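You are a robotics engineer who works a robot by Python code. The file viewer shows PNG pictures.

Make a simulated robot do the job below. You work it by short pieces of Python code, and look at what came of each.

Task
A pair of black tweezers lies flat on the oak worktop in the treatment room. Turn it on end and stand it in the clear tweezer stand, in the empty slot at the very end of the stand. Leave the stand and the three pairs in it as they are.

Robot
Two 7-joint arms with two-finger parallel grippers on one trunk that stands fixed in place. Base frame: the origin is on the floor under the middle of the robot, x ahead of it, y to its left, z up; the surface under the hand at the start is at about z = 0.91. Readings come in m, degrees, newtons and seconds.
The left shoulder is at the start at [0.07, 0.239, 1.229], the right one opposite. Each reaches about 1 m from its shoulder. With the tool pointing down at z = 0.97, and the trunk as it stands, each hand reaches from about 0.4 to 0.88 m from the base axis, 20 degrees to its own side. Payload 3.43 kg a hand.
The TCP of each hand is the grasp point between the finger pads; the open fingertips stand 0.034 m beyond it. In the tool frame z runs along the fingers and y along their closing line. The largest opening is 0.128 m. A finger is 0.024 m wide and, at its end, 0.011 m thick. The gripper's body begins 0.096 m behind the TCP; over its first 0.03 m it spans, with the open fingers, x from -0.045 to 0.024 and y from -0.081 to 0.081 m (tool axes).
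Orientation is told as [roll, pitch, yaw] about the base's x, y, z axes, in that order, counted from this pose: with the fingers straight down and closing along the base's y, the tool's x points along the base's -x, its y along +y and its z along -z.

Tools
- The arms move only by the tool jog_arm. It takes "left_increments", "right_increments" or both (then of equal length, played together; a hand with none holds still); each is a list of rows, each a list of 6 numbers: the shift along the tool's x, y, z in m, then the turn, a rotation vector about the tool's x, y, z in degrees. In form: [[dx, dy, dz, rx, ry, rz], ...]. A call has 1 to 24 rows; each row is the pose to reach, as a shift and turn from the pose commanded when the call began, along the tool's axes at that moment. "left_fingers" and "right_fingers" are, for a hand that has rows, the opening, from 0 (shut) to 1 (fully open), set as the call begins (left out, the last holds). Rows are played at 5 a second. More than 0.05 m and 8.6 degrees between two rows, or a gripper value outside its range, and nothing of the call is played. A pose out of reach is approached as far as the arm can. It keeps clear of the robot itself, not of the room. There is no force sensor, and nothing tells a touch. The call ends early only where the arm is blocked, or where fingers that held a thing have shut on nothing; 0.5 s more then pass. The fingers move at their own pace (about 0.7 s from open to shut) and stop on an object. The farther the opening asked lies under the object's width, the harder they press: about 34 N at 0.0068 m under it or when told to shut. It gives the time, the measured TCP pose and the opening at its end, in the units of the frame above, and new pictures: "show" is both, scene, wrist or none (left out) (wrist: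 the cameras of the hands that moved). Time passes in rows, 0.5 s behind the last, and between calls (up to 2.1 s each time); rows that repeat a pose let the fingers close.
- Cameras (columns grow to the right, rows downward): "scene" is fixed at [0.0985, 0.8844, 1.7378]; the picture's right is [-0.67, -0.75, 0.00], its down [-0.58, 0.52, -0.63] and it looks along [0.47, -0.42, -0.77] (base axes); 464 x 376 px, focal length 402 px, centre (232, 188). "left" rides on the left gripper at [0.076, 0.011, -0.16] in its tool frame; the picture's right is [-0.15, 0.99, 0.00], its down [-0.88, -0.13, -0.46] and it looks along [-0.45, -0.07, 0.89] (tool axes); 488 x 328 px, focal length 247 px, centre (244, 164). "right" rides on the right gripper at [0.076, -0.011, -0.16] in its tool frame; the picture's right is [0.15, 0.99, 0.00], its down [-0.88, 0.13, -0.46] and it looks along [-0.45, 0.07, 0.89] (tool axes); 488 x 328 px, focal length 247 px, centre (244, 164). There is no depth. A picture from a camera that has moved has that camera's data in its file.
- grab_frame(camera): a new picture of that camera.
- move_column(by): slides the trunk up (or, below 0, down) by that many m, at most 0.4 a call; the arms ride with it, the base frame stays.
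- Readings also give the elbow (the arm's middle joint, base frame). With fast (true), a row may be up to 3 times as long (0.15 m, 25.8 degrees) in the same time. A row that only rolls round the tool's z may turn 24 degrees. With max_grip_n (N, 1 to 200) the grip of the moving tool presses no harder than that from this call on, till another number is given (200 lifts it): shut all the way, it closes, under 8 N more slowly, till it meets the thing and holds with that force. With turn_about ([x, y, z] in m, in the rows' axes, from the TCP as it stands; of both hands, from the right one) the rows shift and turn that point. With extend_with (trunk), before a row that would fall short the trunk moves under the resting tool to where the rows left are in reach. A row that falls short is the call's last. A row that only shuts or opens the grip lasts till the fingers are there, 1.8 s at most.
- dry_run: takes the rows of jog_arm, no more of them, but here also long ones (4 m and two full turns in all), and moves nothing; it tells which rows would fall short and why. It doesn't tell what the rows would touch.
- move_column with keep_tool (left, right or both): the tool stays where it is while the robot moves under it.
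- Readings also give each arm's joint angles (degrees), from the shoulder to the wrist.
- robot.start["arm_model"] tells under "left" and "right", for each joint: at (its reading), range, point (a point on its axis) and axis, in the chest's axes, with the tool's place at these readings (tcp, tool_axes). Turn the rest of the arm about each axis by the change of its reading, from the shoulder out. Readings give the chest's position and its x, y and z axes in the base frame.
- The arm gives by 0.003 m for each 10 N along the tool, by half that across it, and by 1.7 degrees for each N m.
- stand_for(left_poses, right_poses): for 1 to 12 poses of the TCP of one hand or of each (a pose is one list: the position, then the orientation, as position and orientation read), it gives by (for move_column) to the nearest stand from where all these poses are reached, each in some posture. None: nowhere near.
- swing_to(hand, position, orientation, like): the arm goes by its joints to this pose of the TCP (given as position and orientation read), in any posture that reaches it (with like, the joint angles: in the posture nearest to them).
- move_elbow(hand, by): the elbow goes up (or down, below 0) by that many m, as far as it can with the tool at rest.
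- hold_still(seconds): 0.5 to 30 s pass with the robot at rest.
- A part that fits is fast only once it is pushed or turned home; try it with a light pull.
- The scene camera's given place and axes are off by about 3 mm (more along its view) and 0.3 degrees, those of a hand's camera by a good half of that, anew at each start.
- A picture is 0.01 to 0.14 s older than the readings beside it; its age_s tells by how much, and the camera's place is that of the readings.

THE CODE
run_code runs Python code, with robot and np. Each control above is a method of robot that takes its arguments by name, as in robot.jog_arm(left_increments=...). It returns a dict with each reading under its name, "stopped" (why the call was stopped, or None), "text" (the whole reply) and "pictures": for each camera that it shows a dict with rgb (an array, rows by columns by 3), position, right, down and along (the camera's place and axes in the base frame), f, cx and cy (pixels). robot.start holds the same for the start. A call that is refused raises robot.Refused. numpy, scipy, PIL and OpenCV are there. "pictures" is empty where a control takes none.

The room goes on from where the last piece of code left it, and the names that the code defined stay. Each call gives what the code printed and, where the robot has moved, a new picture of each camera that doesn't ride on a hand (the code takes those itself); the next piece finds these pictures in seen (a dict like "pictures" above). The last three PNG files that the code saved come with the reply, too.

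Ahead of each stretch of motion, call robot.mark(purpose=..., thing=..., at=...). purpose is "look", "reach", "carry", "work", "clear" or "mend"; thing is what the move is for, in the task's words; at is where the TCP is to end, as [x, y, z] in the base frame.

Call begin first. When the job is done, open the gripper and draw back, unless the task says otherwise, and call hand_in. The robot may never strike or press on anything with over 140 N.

Request:
begin()

```text
The code runs in /workdir/runs/start0.
time: 0.0
left_position: [0.4297, 0.4814, 1.1762]
left_orientation: [0.0, -0.1, 0.0]
left_grip_width: 0.128
left_joint angles: [-5.8, 115.3, 16.2, 116.0, 116.6, -87.2, 30.3]
left_elbow: [0.1211, 0.6211, 1.415]
right_position: [0.5478, 0.087, 1.2336]
right_orientation: [-0.1, 0.0, 0.0]
right_grip_width: 0.128
right_joint angles: [115.7, 4.2, -87.8, 82.3, -65.1, 96.9, -99.9]
right_elbow: [0.4532, -0.2376, 1.4177]
trunk travel left (down, up): [-0.709, 0.231]
chest position: [0.003, 0.0022, 1.2285]
chest axes: [[1.0, -0.0002, -0.0034], [0.0002, 1.0, -0.0021], [0.0034, 0.0021, 1.0]]
at 0 s; pictures: scene
```

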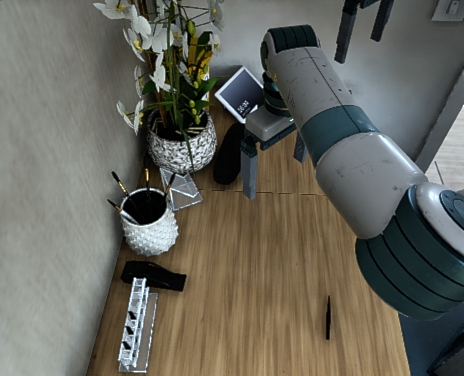

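```python
from PIL import Image
import json
print(robot.start.keys())
print(robot.start['text'])
print(robot.start['arm_model'])
P={}
for c in ['scene','left','right']:
    r=robot.grab_frame(camera=c)
    P[c]=r['pictures'][c]
    print(c,{k:v for k,v in P[c].items() if k!='rgb'})
def save(p,name,box=None,s=3):
    im=Image.fromarray(np.asarray(p['rgb']).astype(np.uint8))
    if box: im=im.crop(box)
    im=im.resize((im.width*s,im.height*s),Image.BICUBIC); im.save(name)
save(P['scene'],'scene.png',s=3)
save(P['left'],'left.png',s=2)
save(P['scene'],'stand.png',(100,255,200,376),s=8)
```

```text
dict_keys(['stopped', 'text', 'time', 'left_position', 'left_orientation', 'left_grip_width', 'left_joint angles', 'left_elbow', 'right_position', 'right_orientation', 'right_grip_width', 'right_joint angles', 'right_elbow', 'trunk travel left (down, up)', 'chest position', 'chest axes', 'pictures', 'arm_model'])
time: 0.0
left_position: [0.4297, 0.4814, 1.1762]
left_orientation: [0.0, -0.1, 0.0]
left_grip_width: 0.128
left_joint angles: [-5.8, 115.3, 16.2, 116.0, 116.6, -87.2, 30.3]
left_elbow: [0.1211, 0.6211, 1.415]
right_position: [0.5478, 0.087, 1.2336]
right_orientation: [-0.1, 0.0, 0.0]
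right_grip_width: 0.128
right_joint angles: [115.7, 4.2, -87.8, 82.3, -65.1, 96.9, -99.9]
right_elbow: [0.4532, -0.2376, 1.4177]
trunk travel left (down, up): [-0.709, 0.231]
chest position: [0.003, 0.0022, 1.2285]
chest axes: [[1.0, -0.0002, -0.0034], [0.0002, 1.0, -0.0021], [0.0034, 0.0021, 1.0]]
{'left': {'at': [-5.78, 115.28, 16.23, 115.99, 116.61, -87.2, 30.32], 'range': [[-66.0, 170.0], [-23.0, 147.0], [-147.0, 147.0], [2.0, 144.0], [-164.0, 164.0], [-115.0, 115.0], [-172.0, 172.0]], 'point': [[0.0659, 0.1607, 0.0009], [0.0659, 0.2368, 0.0011], [0.0712, 0.3529, 0.056], [0.1157, 0.6199, 0.1891], [0.2239, 0.5905, 0.199], [0.4213, 0.4752, 0.1887], [0.4217, 0.4754, 0.1337]], 'axis': [[0.0, -1.0, -0.0021], [0.9952, 0.0002, -0.0974], [-0.0416, -0.9033, -0.4269], [0.1936, 0.4119, -0.8904], [-0.8628, 0.5035, 0.0453], [-0.5042, -0.8636, -0.0061], [-0.0062, -0.0034, 1.0]], 'slides': [False, False, False, False, False, False, False], 'tcp': [0.4228, 0.476, -0.0473], 'tool_axes': [[-1.0, -0.0007, -0.0062], [-0.0007, 1.0, 0.0034], [0.0062, 0.0034, -1.0]]}, 'right': {'at': [115.72, 4.22, -87.83, 82.29, -65.1, 96.95, -99.88], 'range': [[-66.0, 170.0], [-23.0, 147.0], [-147.0, 147.0], [2.0, 144.0], [-164.0, 164.0], [-115.0, 115.0], [-172.0, 172.0]], 'point': [[0.0659, -0.1659, 0.0002], [0.0659, -0.2421, 0.0001], [0.1812, -0.2516, 0.0561], [0.4518, -0.2415, 0.1889], [0.4989, -0.143, 0.2163], [0.5377, 0.0807, 0.2452], [0.538, 0.081, 0.1902]], 'axis': [[0.0, -1.0, -0.0021], [0.4369, 0.0019, -0.8995], [0.897, -0.0746, 0.4356], [-0.4391, -0.0397, 0.8975], [0.1696, 0.9774, 0.1262], [-0.9851, 0.1716, -0.0053], [0.0061, 0.0043, -1.0]], 'slides': [False, False, False, False, False, False, False], 'tcp': [0.5391, 0.0817, 0.0092], 'tool_axes': [[-1.0, 0.0, -0.0061], [0.0, 1.0, 0.0043], [0.0061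, 0.0043, -1.0]]}}
scene {'position': array([0.0985, 0.8844, 1.7378]), 'right': array([-0.6665, -0.7455,  0.    ]), 'down': array([-0.577 ,  0.5159, -0.6332]), 'along': array([ 0.4721, -0.422 , -0.774 ]), 'f': 402.3, 'cx': 232.0, 'cy': 188.0, 'age_s': 0.082}
left {'position': array([0.3549, 0.4926, 1.335 ]), 'right': array([1.463e-01, 9.893e-01, 2.000e-04]), 'down': array([ 0.8811, -0.1303,  0.4545]), 'along': array([ 0.4496, -0.0663, -0.8908]), 'f': 247.1, 'cx': 244.0, 'cy': 164.0, 'age_s': 0.048}
right {'position': array([0.4715, 0.0762, 1.3927]), 'right': array([-1.463e-01,  9.893e-01,  5.000e-04]), 'down': array([0.8813, 0.1301, 0.4542]), 'along': array([ 0.4493,  0.0668, -0.8909]), 'f': 247.1, 'cx': 244.0, 'cy': 164.0, 'age_s': 0.047}
at 0 s; pictures: scene.png, left.png, stand.png
```

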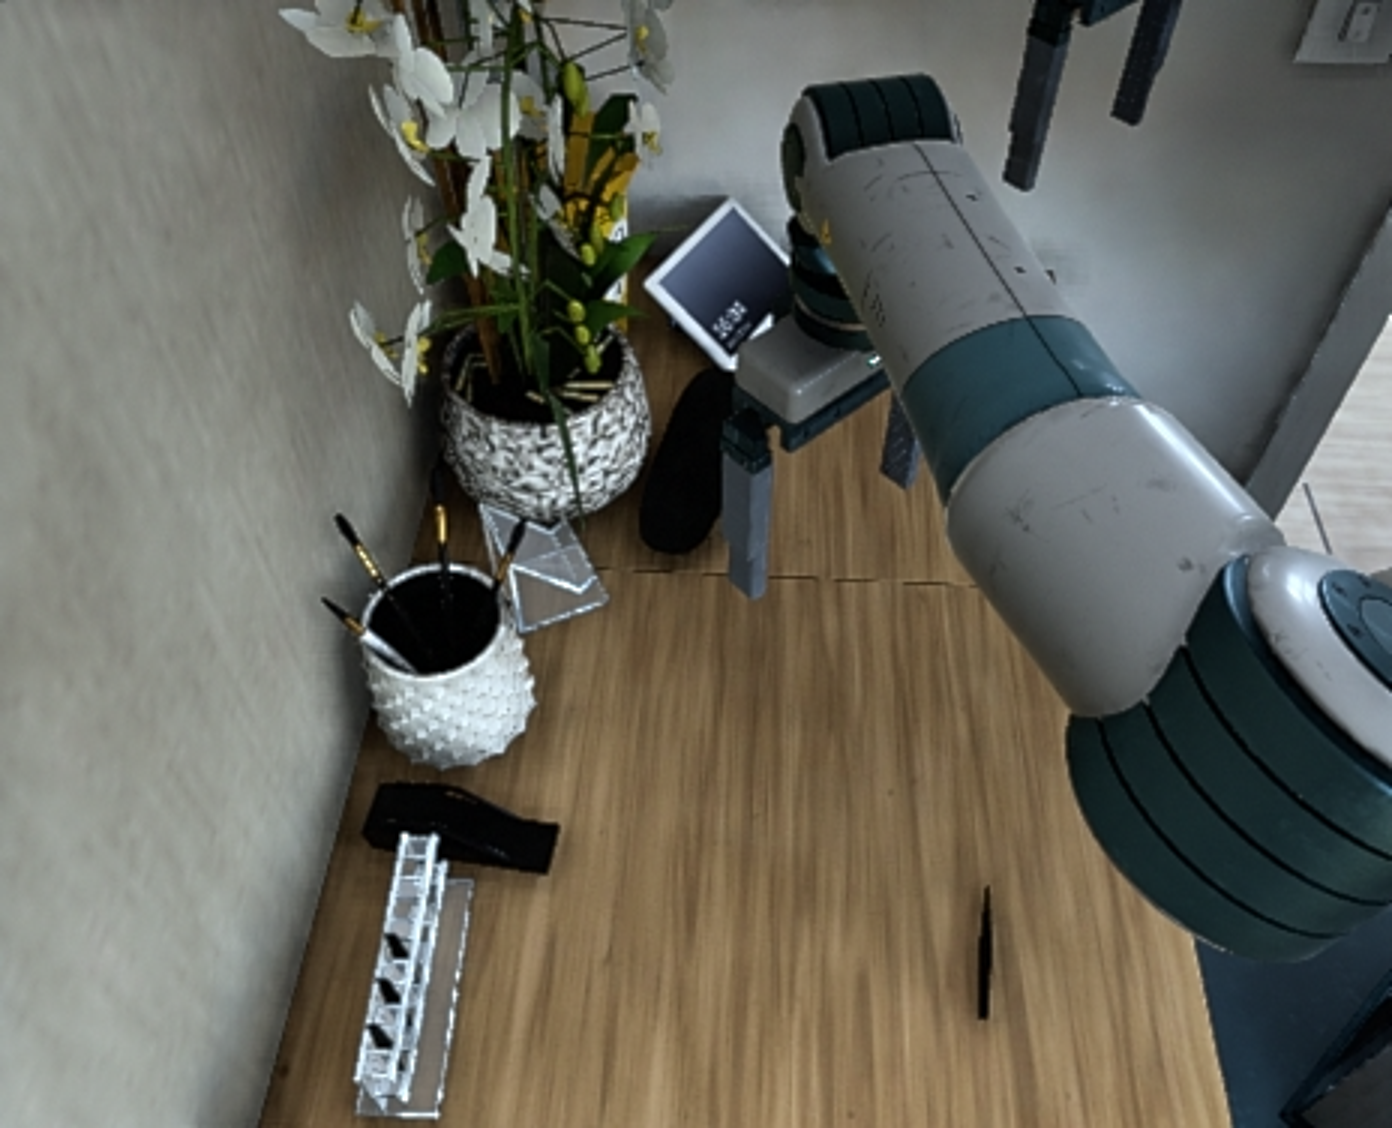

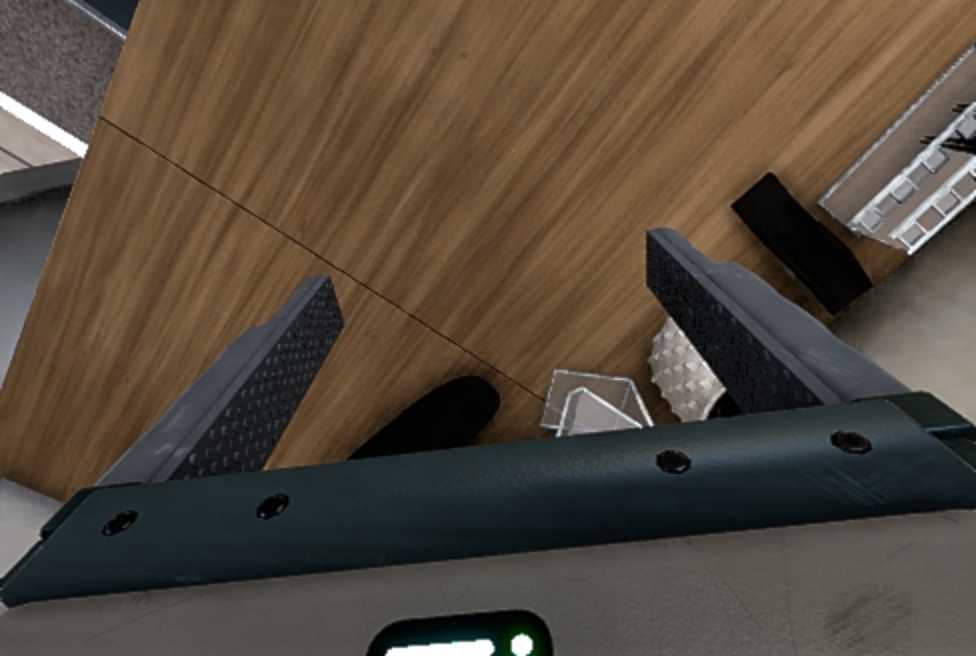

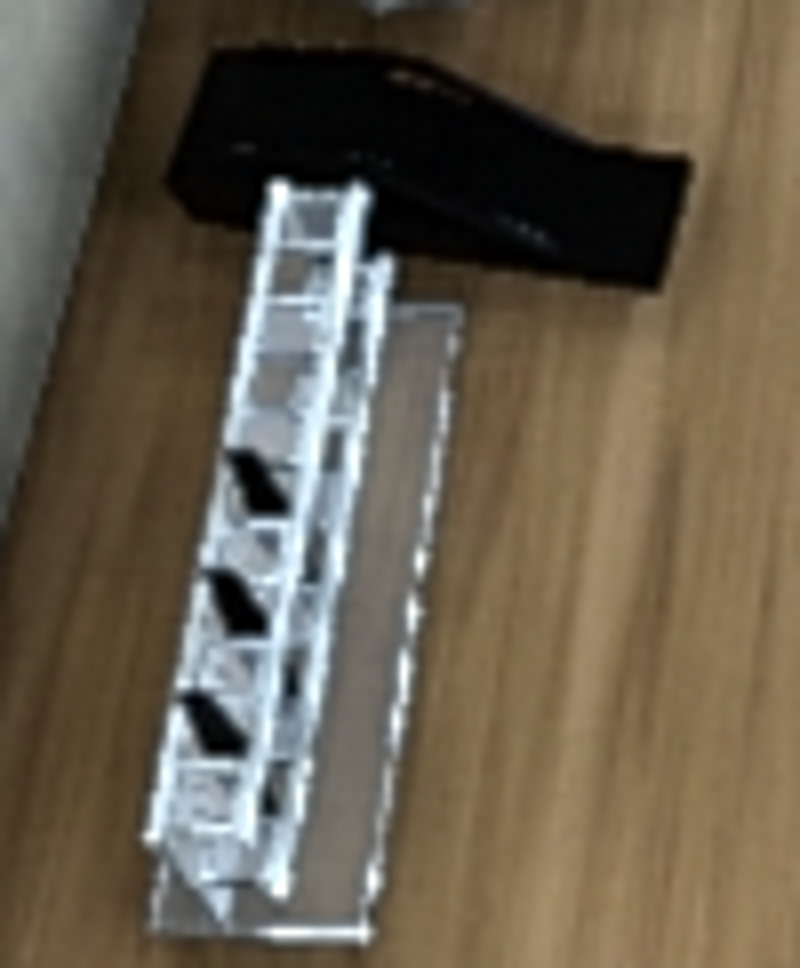

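```python
def ray(p,u,v):
    d=p['along']+p['right']*(u-p['cx'])/p['f']+p['down']*(v-p['cy'])/p['f']
    return np.array(p['position']),d/np.linalg.norm(d)
def onz(p,u,v,z=0.91):
    o,d=ray(p,u,v); return o+d*(z-o[2])/d[2]
def proj(p,X):
    d=np.array(X)-p['position']; z=d@p['along']
    return np.array([p['cx']+p['f']*(d@p['right'])/z,p['cy']+p['f']*(d@p['down'])/z])
def tri(*obs):
    A=np.zeros((3,3));b=np.zeros(3)
    for p,u,v in obs:
        o,d=ray(p,u,v);M=np.eye(3)-np.outer(d,d);A+=M;b+=M@o
    X=np.linalg.solve(A,b)
    return X,[np.round(proj(p,X)-[u,v],2) for p,u,v in obs]
np.set_printoptions(precision=4,suppress=True)
S=P['scene'];L=P['left']
for n,uv in dict(tip=(329,295),heel=(327.8,339.5),b1=(157.6,293.5),b2=(146.3,372),b3=(119,371.5),w1=(87,375),w2=(145,167),edge1=(410,375),edge2=(398,312)).items(): print(n,onz(S,*uv))
print(tri((S,157.6,293.5),(L,409,101.5)))
print(tri((S,134.5,278),(L,455,127)))
print(tri((S,145.5,278),(L,446,117)))
save(S,'tw.png',(305,285,355,350),s=14)
save(L,'l2.png',(390,10,488,150),s=7)
save(P['right'],'right.png',s=2)
```

```text
tip [0.2372 0.4764 0.91  ]
heel [0.1771 0.5531 0.91  ]
b1 [0.4895 0.7533 0.91  ]
b2 [0.371  0.8632 0.91  ]
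b3 [0.407  0.9021 0.91  ]
w1 [0.4426 0.9514 0.91  ]
w2 [0.8206 0.563  0.91  ]
edge1 [0.028  0.4876 0.91  ]
edge2 [0.1149 0.397  0.91  ]
(array([0.489 , 0.7542, 0.9146]), [array([-0.52, -0.48]), array([-0.24, -0.85])])
(array([0.5137, 0.7812, 0.9874]), [array([-0.5 , -0.57]), array([-0.24, -1.  ])])
(array([0.497 , 0.7647, 0.9883]), [array([-0.14, -0.14]), array([-0.06, -0.25])])
at 0 s; pictures: tw.png, l2.png, right.png
```

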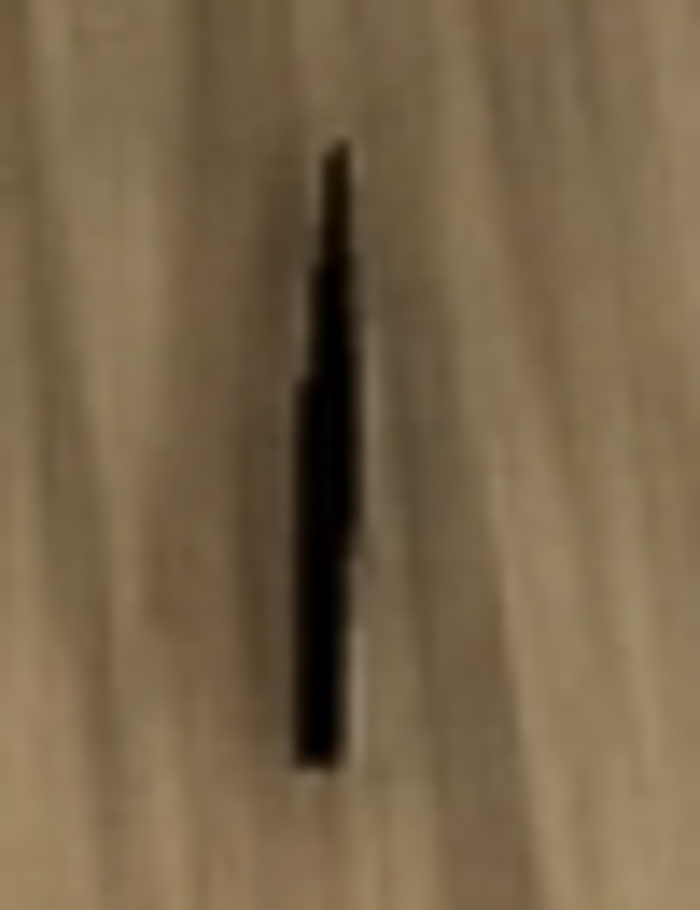

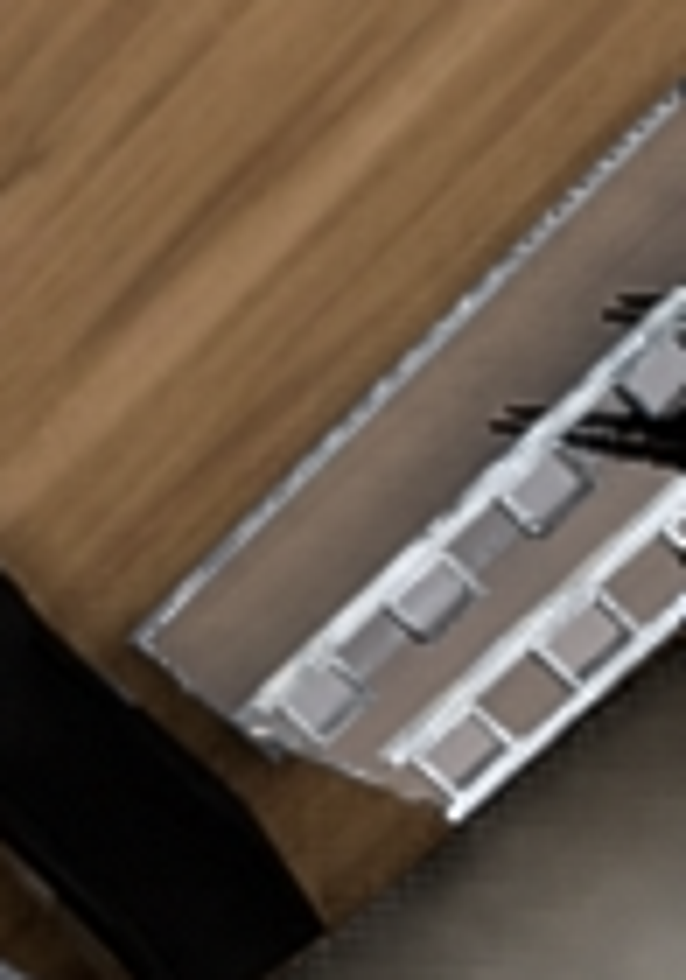

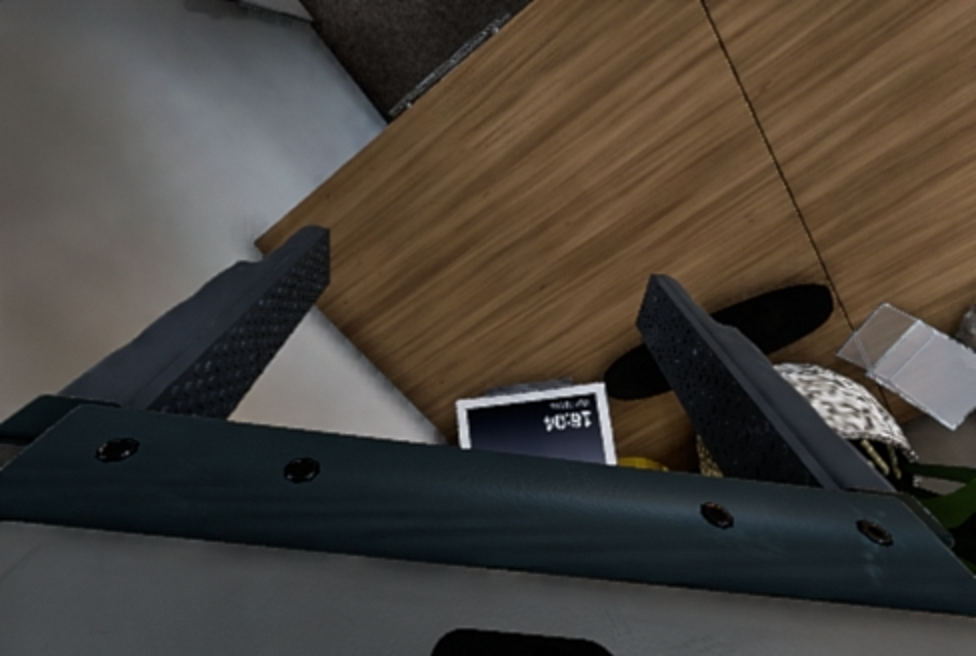

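```python
from scipy.spatial.transform import Rotation as Ro, Slerp
from scipy.optimize import least_squares
def avg(c,n=8):
    ps=[robot.grab_frame(camera=c)['pictures'][c] for _ in range(n)]
    p=dict(ps[-1]); p['rgb']=np.mean([q['rgb'].astype(float) for q in ps],0); 
    p['sd']=np.std([q['rgb'].astype(float) for q in ps],0).mean()
    return p
S0=avg('scene');L0=avg('left');R0=avg('right',3);print(S0['sd'],L0['sd'])
B=np.diag([-1.,1,-1])
def o2R(o): return Ro.from_euler('xyz',o,degrees=True).as_matrix()@B
def R2o(R): return Ro.from_matrix(R@B).as_euler('xyz',degrees=True)
M=robot.start['arm_model']['left']
chest=np.array(robot.start['chest position']);CA=np.array(robot.start['chest axes']).T
def fk(q,dz=0):
    pts=[np.array(p,float) for p in M['point']];ax=[np.array(a,float)/np.linalg.norm(a) for a in M['axis']]
    R=np.eye(3);t=np.zeros(3);J=[]
    for i in range(7):
        J.append(chest+CA@(R@pts[i]+t)+[0,0,dz])
        Ri=Ro.from_rotvec(ax[i]*np.radians(q[i]-M['at'][i])).as_matrix()
        t=t+R@(pts[i]-Ri@pts[i]);R=R@Ri
    return chest+CA@(R@np.array(M['tcp'])+t)+[0,0,dz],CA@R@np.array(M['tool_axes']).T,np.array(J)
print(fk(M['at']))
lo,hi=np.array(M['range']).T
def ik(p,R,q0,dz=0):
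    def f(q):
        pp,RR,_=fk(q,dz)
        return np.r_[(pp-p)*1000,Ro.from_matrix(R.T@RR).as_rotvec(degrees=True)*3,(q-q0)*0.05]
    s=least_squares(f,np.clip(q0,lo+.1,hi-.1),bounds=(lo,hi));return s.x,np.abs(s.fun[:6]).max()
def rows(p0,R0_,poses):
    return [list(map(float,np.r_[R0_.T@(p-p0),Ro.from_matrix(R0_.T@R).as_rotvec(degrees=True)])) for p,R in poses]
def interp(p0,Ra,p1,Rb,n,ease=True):
    out=[];rv=Ro.from_matrix(Ra.T@Rb).as_rotvec()
    for i in range(1,n+1):
        s=i/n
        if ease: s=s*s*(3-2*s)
        out.append((p0+(p1-p0)*s,Ra@Ro.from_rotvec(rv*s).as_matrix()))
    return out
pc=np.array(robot.start['left_position']);Rc=o2R(robot.start['left_orientation'])
Rg=o2R([0,0,-51.9]);pg=np.array([0.185,0.543,0.945])
n=np.array([0.717,0.697,0]);n/=np.linalg.norm(n);up=np.array([0,0,1.])
Rp=np.c_[up,np.cross(n,up),n];pp=np.array([0.49,0.787,1.003])-0.032*n
q=np.array(M['at'])
path=interp(pc,Rc,pg+[0,0,.06],Rg,5,False)+[(pg,Rg)]+interp(pg+[0,0,.08],Rg,pp+[0,0,.1],Rp,10,False)+[(pp,Rp)]
for p,R in path:
    q,e=ik(p,R,q);J=fk(q)[2];print(p,np.round(q),round(e,2),'elbow',J[3],'wrist',J[5])
print(robot.dry_run(left_increments=rows(pc,Rc,path))['text'])
save(S0,'stand.png',(110,265,170,376),s=10)
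save(L0,'l2.png',(400,20,488,140),s=9)
```

```text
0.7598921749128217 5.074361240960495
(array([0.4257, 0.478 , 1.1788]), array([[-1.    , -0.0005,  0.0028],
       [-0.0005,  1.    ,  0.0013],
       [-0.0028,  0.0013, -1.    ]]), array([[0.0689, 0.1629, 1.2288],
       [0.069 , 0.239 , 1.2289],
       [0.0745, 0.3552, 1.2835],
       [0.1195, 0.6225, 1.4159],
       [0.2277, 0.5931, 1.4255],
       [0.425 , 0.4777, 1.4148],
       [0.4252, 0.4778, 1.3598]]))
[0.3808 0.4937 1.142 ] [  9. 104.   6. 123. 110. -94.  23.] 0.05 elbow [0.0848 0.6535 1.3409] wrist [0.3805 0.4937 1.378 ]
[0.3318 0.506  1.1077] [ 29. 112. -24. 130. 109. -83.   8.] 0.08 elbow [0.0229 0.6401 1.3758] wrist [0.3317 0.506  1.3437]
[0.2829 0.5184 1.0735] [ 37. 119. -41. 135. 106. -74.  -7.] 0.04 elbow [-0.027   0.6234  1.395 ] wrist [0.2828 0.5183 1.3095]
[0.2339 0.5307 1.0392] [ 43. 125. -56. 139. 101. -66. -22.] 0.03 elbow [-0.069   0.6055  1.4056] wrist [0.2339 0.5306 1.2753]
[0.185 0.543 1.005] [ 46. 130. -70. 141.  95. -59. -37.] 0.03 elbow [-0.1036  0.5876  1.4114] wrist [0.185  0.5429 1.241 ]
[0.185 0.543 0.945] [ 45. 124. -80. 141.  83. -54. -30.] 0.02 elbow [-0.0781  0.6126  1.3817] wrist [0.185 0.543 1.181]
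[0.2132 0.5652 1.0328] [ 43. 128. -61. 142.  89. -65. -35.] 0.02 elbow [-0.0867  0.5927  1.4165] wrist [0.2082 0.5257 1.2654]
[0.2414 0.5873 1.0406] [ 41. 125. -57. 143.  78. -69. -33.] 0.02 elbow [-0.0622  0.6061  1.4095] wrist [0.2273 0.5105 1.2633]
[0.2696 0.6095 1.0484] [ 38. 121. -54. 144.  67. -74. -32.] 0.02 elbow [-0.0389  0.6182  1.3996] wrist [0.2424 0.4987 1.255 ]
[0.2978 0.6317 1.0562] [ 35. 118. -52. 144.  56. -79. -33.] 0.02 elbow [-0.0179  0.6284  1.3882] wrist [0.2541 0.4917 1.2411]
[0.326  0.6538 1.064 ] [ 32. 116. -52. 143.  44. -81. -36.] 0.01 elbow [-0.0001  0.6363  1.3771] wrist [0.2632 0.4908 1.2227]
[0.3542 0.676  1.0718] [ 29. 114. -53. 141.  31. -83. -39.] 0.01 elbow [0.0143 0.6421 1.3671] wrist [0.2704 0.497  1.2007]
[0.3824 0.6982 1.0796] [ 26. 112. -55. 138.  17. -82. -42.] 0.01 elbow [0.0258 0.6464 1.3584] wrist [0.2765 0.5108 1.1764]
[0.4106 0.7204 1.0874] [ 24. 110. -57. 134.   4. -79. -44.] 0.01 elbow [0.0354 0.6499 1.3498] wrist [0.2825 0.5327 1.1511]
[0.4388 0.7425 1.0952] [ 21. 109. -58. 128.  -9. -76. -46.] 0.02 elbow [0.0437 0.6532 1.3401] wrist [0.2893 0.5626 1.1262]
[0.4671 0.7647 1.103 ] [ 20. 107. -59. 120. -22. -71. -46.] 0.02 elbow [0.0515 0.6567 1.3277] wrist [0.2978 0.6002 1.103 ]
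[0.4671 0.7647 1.003 ] [ 16.  96. -63. 113. -31. -76. -42.] 0.02 elbow [0.0779 0.668  1.2508] wrist [0.2978 0.6002 1.003 ]
every row is in reach
at 0 s; pictures: scene, stand.png, l2.png
```

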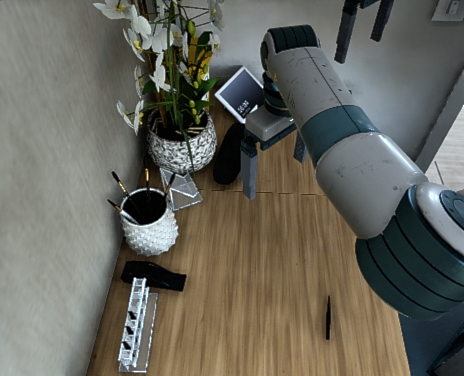

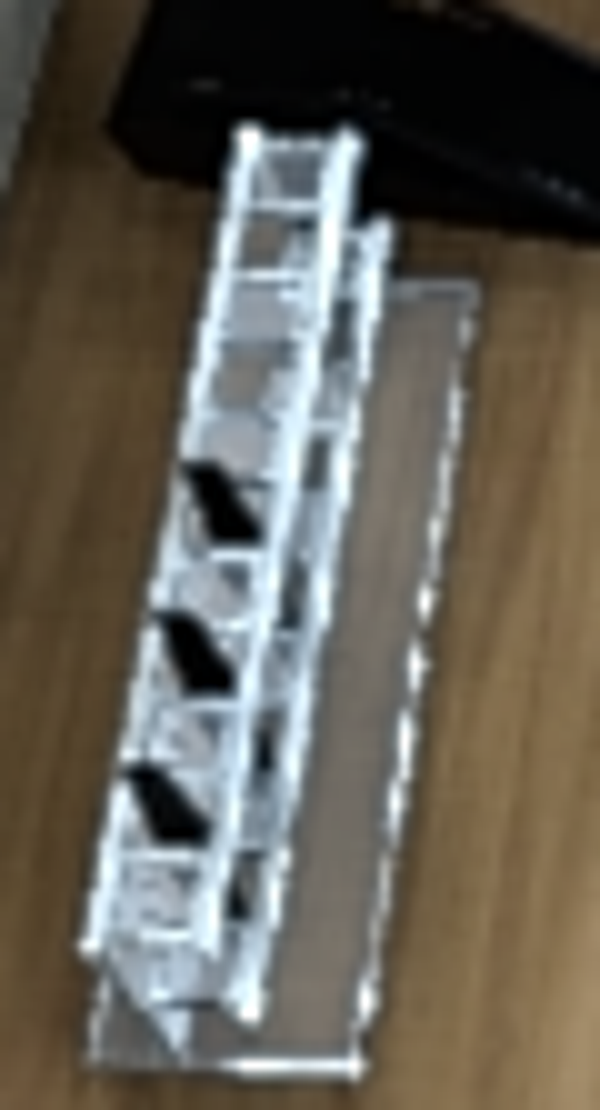

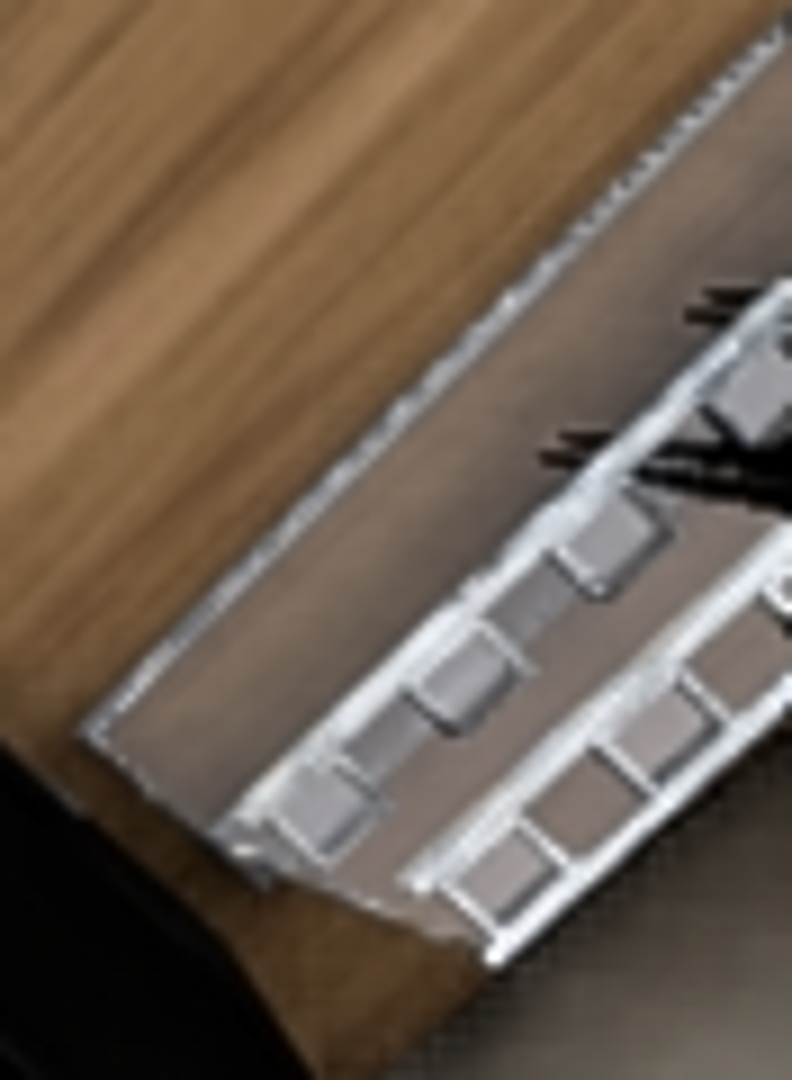

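```python
print(tri((S0,137.8,289.0),(L0,464.8,109.8)))
def go(poses,**kw):
    global pc,Rc,last
    r=robot.jog_arm(left_increments=rows(pc,Rc,poses),**kw)
    pc,Rc=poses[-1];last=r
    print(r['text']);print('stopped',r['stopped'],'cmd',pc,R2o(Rc))
    return r
ph=np.array([0.186,0.542,0.99])
robot.mark(purpose='reach',thing='black tweezers',at=[0.186,0.542,0.945])
r=go(interp(pc,Rc,ph,Rg,14),left_fingers=0.25)
L1=avg('left');print({k:v for k,v in L1.items() if k!='rgb'})
save(L1,'left.png',s=3)
```

```text
(array([0.4894, 0.7895, 0.9866]), [array([-0.55, -0.59]), array([-0.27, -1.06])])
time: 4.2
left_position: [0.1855, 0.5401, 0.9901]
left_orientation: [-0.3, 0.0, -51.7]
left_grip_width: 0.0323
left_joint angles: [49.5, 128.4, -73.7, 142.4, 91.9, -60.9, -34.5]
left_elbow: [-0.1075, 0.5955, 1.3919]
right_position: [0.5478, 0.0868, 1.2337]
right_orientation: [-0.2, 0.1, 0.0]
right_grip_width: 0.128
right_joint angles: [115.6, 4.2, -87.9, 82.0, -65.1, 97.1, -100.1]
right_elbow: [0.4583, -0.2377, 1.4141]
left joints allow a turn about the tool's z of: [130.0, -200.0]
trunk travel left (down, up): [-0.709, 0.231]
chest position: [0.0019, 0.003, 1.2288]
chest axes: [[1.0, 0.0, -0.0023], [0.0, 1.0, -0.0021], [0.0023, 0.0021, 1.0]]
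stopped None cmd [0.186 0.542 0.99 ] [  0.    0.  -51.9]
{'position': array([0.1485, 0.6081, 1.1495]), 'right': array([ 0.8662,  0.4997, -0.0032]), 'down': array([ 0.4458, -0.7699,  0.4566]), 'along': array([ 0.2257, -0.3969, -0.8897]), 'f': 247.1, 'cx': 244.0, 'cy': 164.0, 'age_s': 0.051, 'sd': np.float64(5.766457080896354)}
at 4 s; pictures: scene, left.png
```

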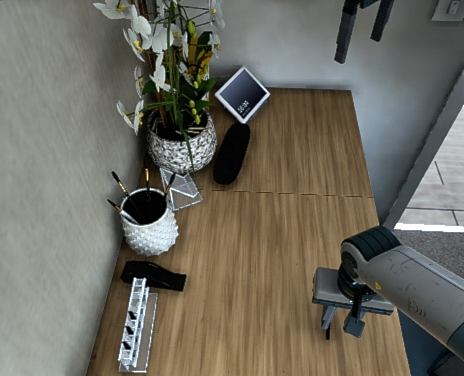

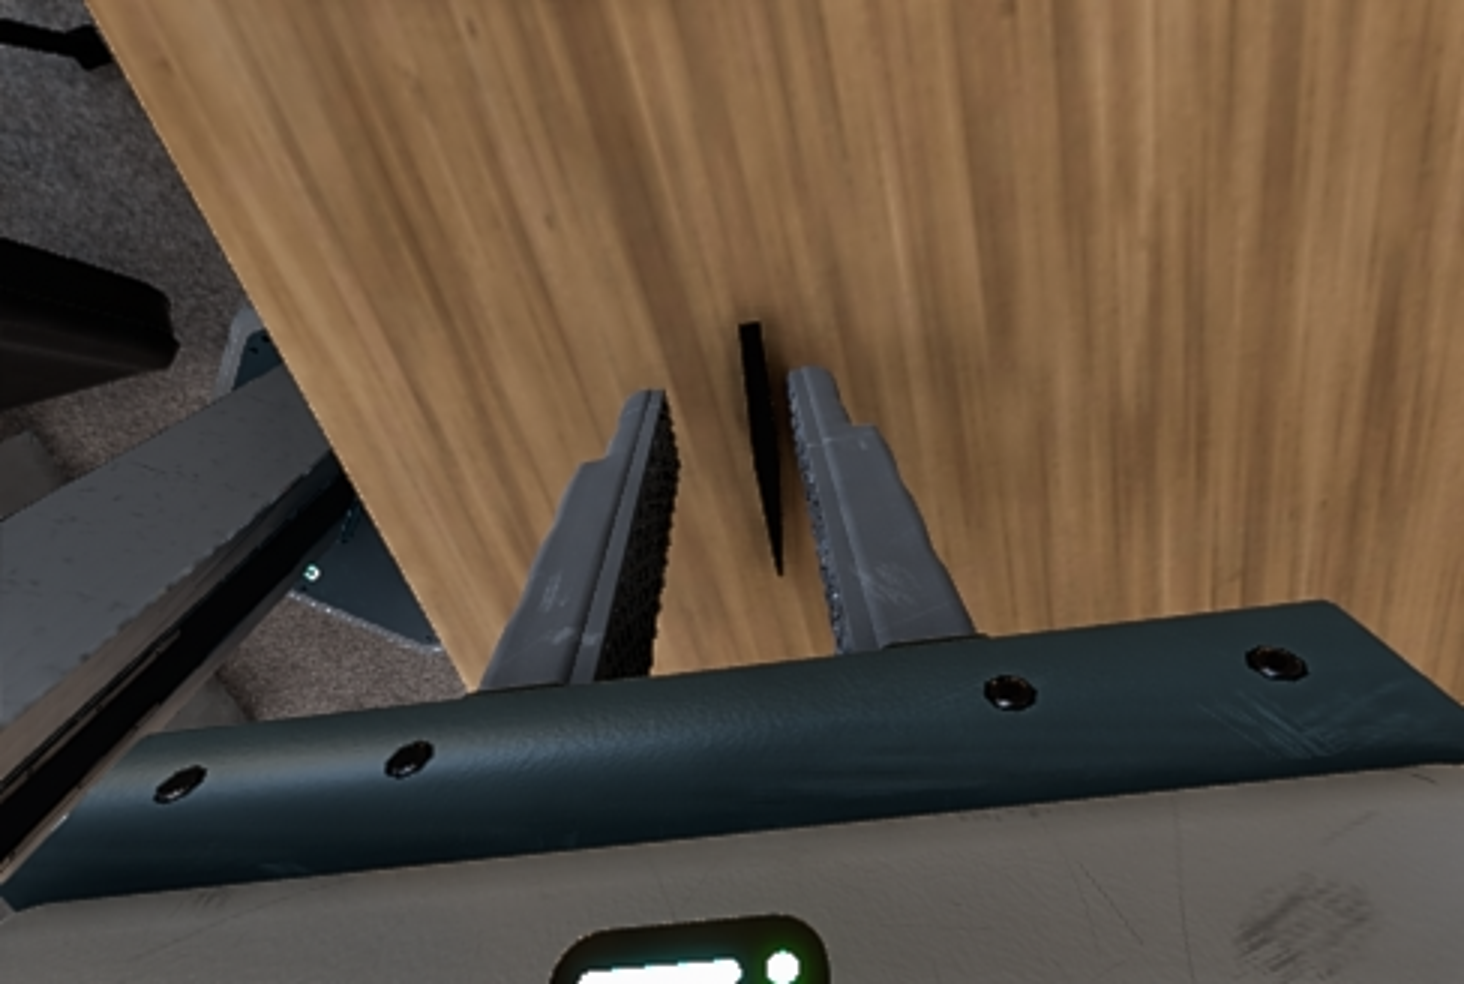

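```python
import cv2
L1=avg('left',24);S1=avg('scene',4);R1=avg('right',12)
r1=last
def ortho(p,z=0.91,x0=0.0,x1=0.8,y0=0.1,y1=0.95,res=0.001):
    xs=np.arange(x0,x1,res);ys=np.arange(y0,y1,res)
    X,Y=np.meshgrid(xs,ys);D=np.stack([X,Y,np.full_like(X,z)],-1)-p['position']
    Z=D@p['along'];u=p['cx']+p['f']*(D@p['right'])/Z-0.5;v=p['cy']+p['f']*(D@p['down'])/Z-0.5
    u[Z<=0.01]=-100
    return cv2.remap(p['rgb'].astype(np.float32),u.astype(np.float32),v.astype(np.float32),cv2.INTER_CUBIC).clip(0,255)
im=np.vstack([np.hstack([ortho(L0),ortho(L1)]),np.hstack([ortho(S0),ortho(S1)])])
Image.fromarray(im.astype(np.uint8)).save('o.png')
def saveg(p,name,box,s,g=0.6):
    q=dict(p);q['rgb']=255*(p['rgb']/255.)**g;save(q,name,box,s)
saveg(L1,'tw.png',(195,95,295,205),10)
a=Image.fromarray(L0['rgb'].astype(np.uint8))
w=Image.new('RGB',(1200,720));w.paste(a.crop((135,120,185,180)).resize((600,720),Image.BICUBIC),(0,0));w.paste(a.crop((310,100,360,160)).resize((600,720),Image.BICUBIC),(600,0));w.save('f.png')
for p,rr in((L0,robot.start),(L1,r1)):
    R=o2R(rr['left_orientation']);t=np.array(rr['left_position']);w=rr['left_grip_width']/2
    print(R.T@(p['position']-t),R.T@p['right'],R.T@p['down'],R.T@p['along'])
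    print([proj(p,t+R@[x,y,0.034]) for y in(-w,w) for x in (.012,-.012)])
```

```text
[ 0.0745  0.0112 -0.1589] [-0.1463  0.9893  0.0001] [-0.8819 -0.1303 -0.453 ] [-0.448  -0.0663  0.8916]
[array([165.3695, 136.9373]), array([173.3093, 162.5252]), array([321.1917, 114.7983]), array([321.373 , 142.5823])]
[ 0.0763  0.0123 -0.1595] [-0.1447  0.9895 -0.002 ] [-0.8805 -0.1297 -0.4559] [-0.4514 -0.0642  0.89  ]
[array([220.6288, 130.0372]), array([225.8249, 156.1724]), array([259.6845, 124.5356]), array([262.9339, 151.208 ])]
at 4 s; pictures: o.png, tw.png, f.png
```

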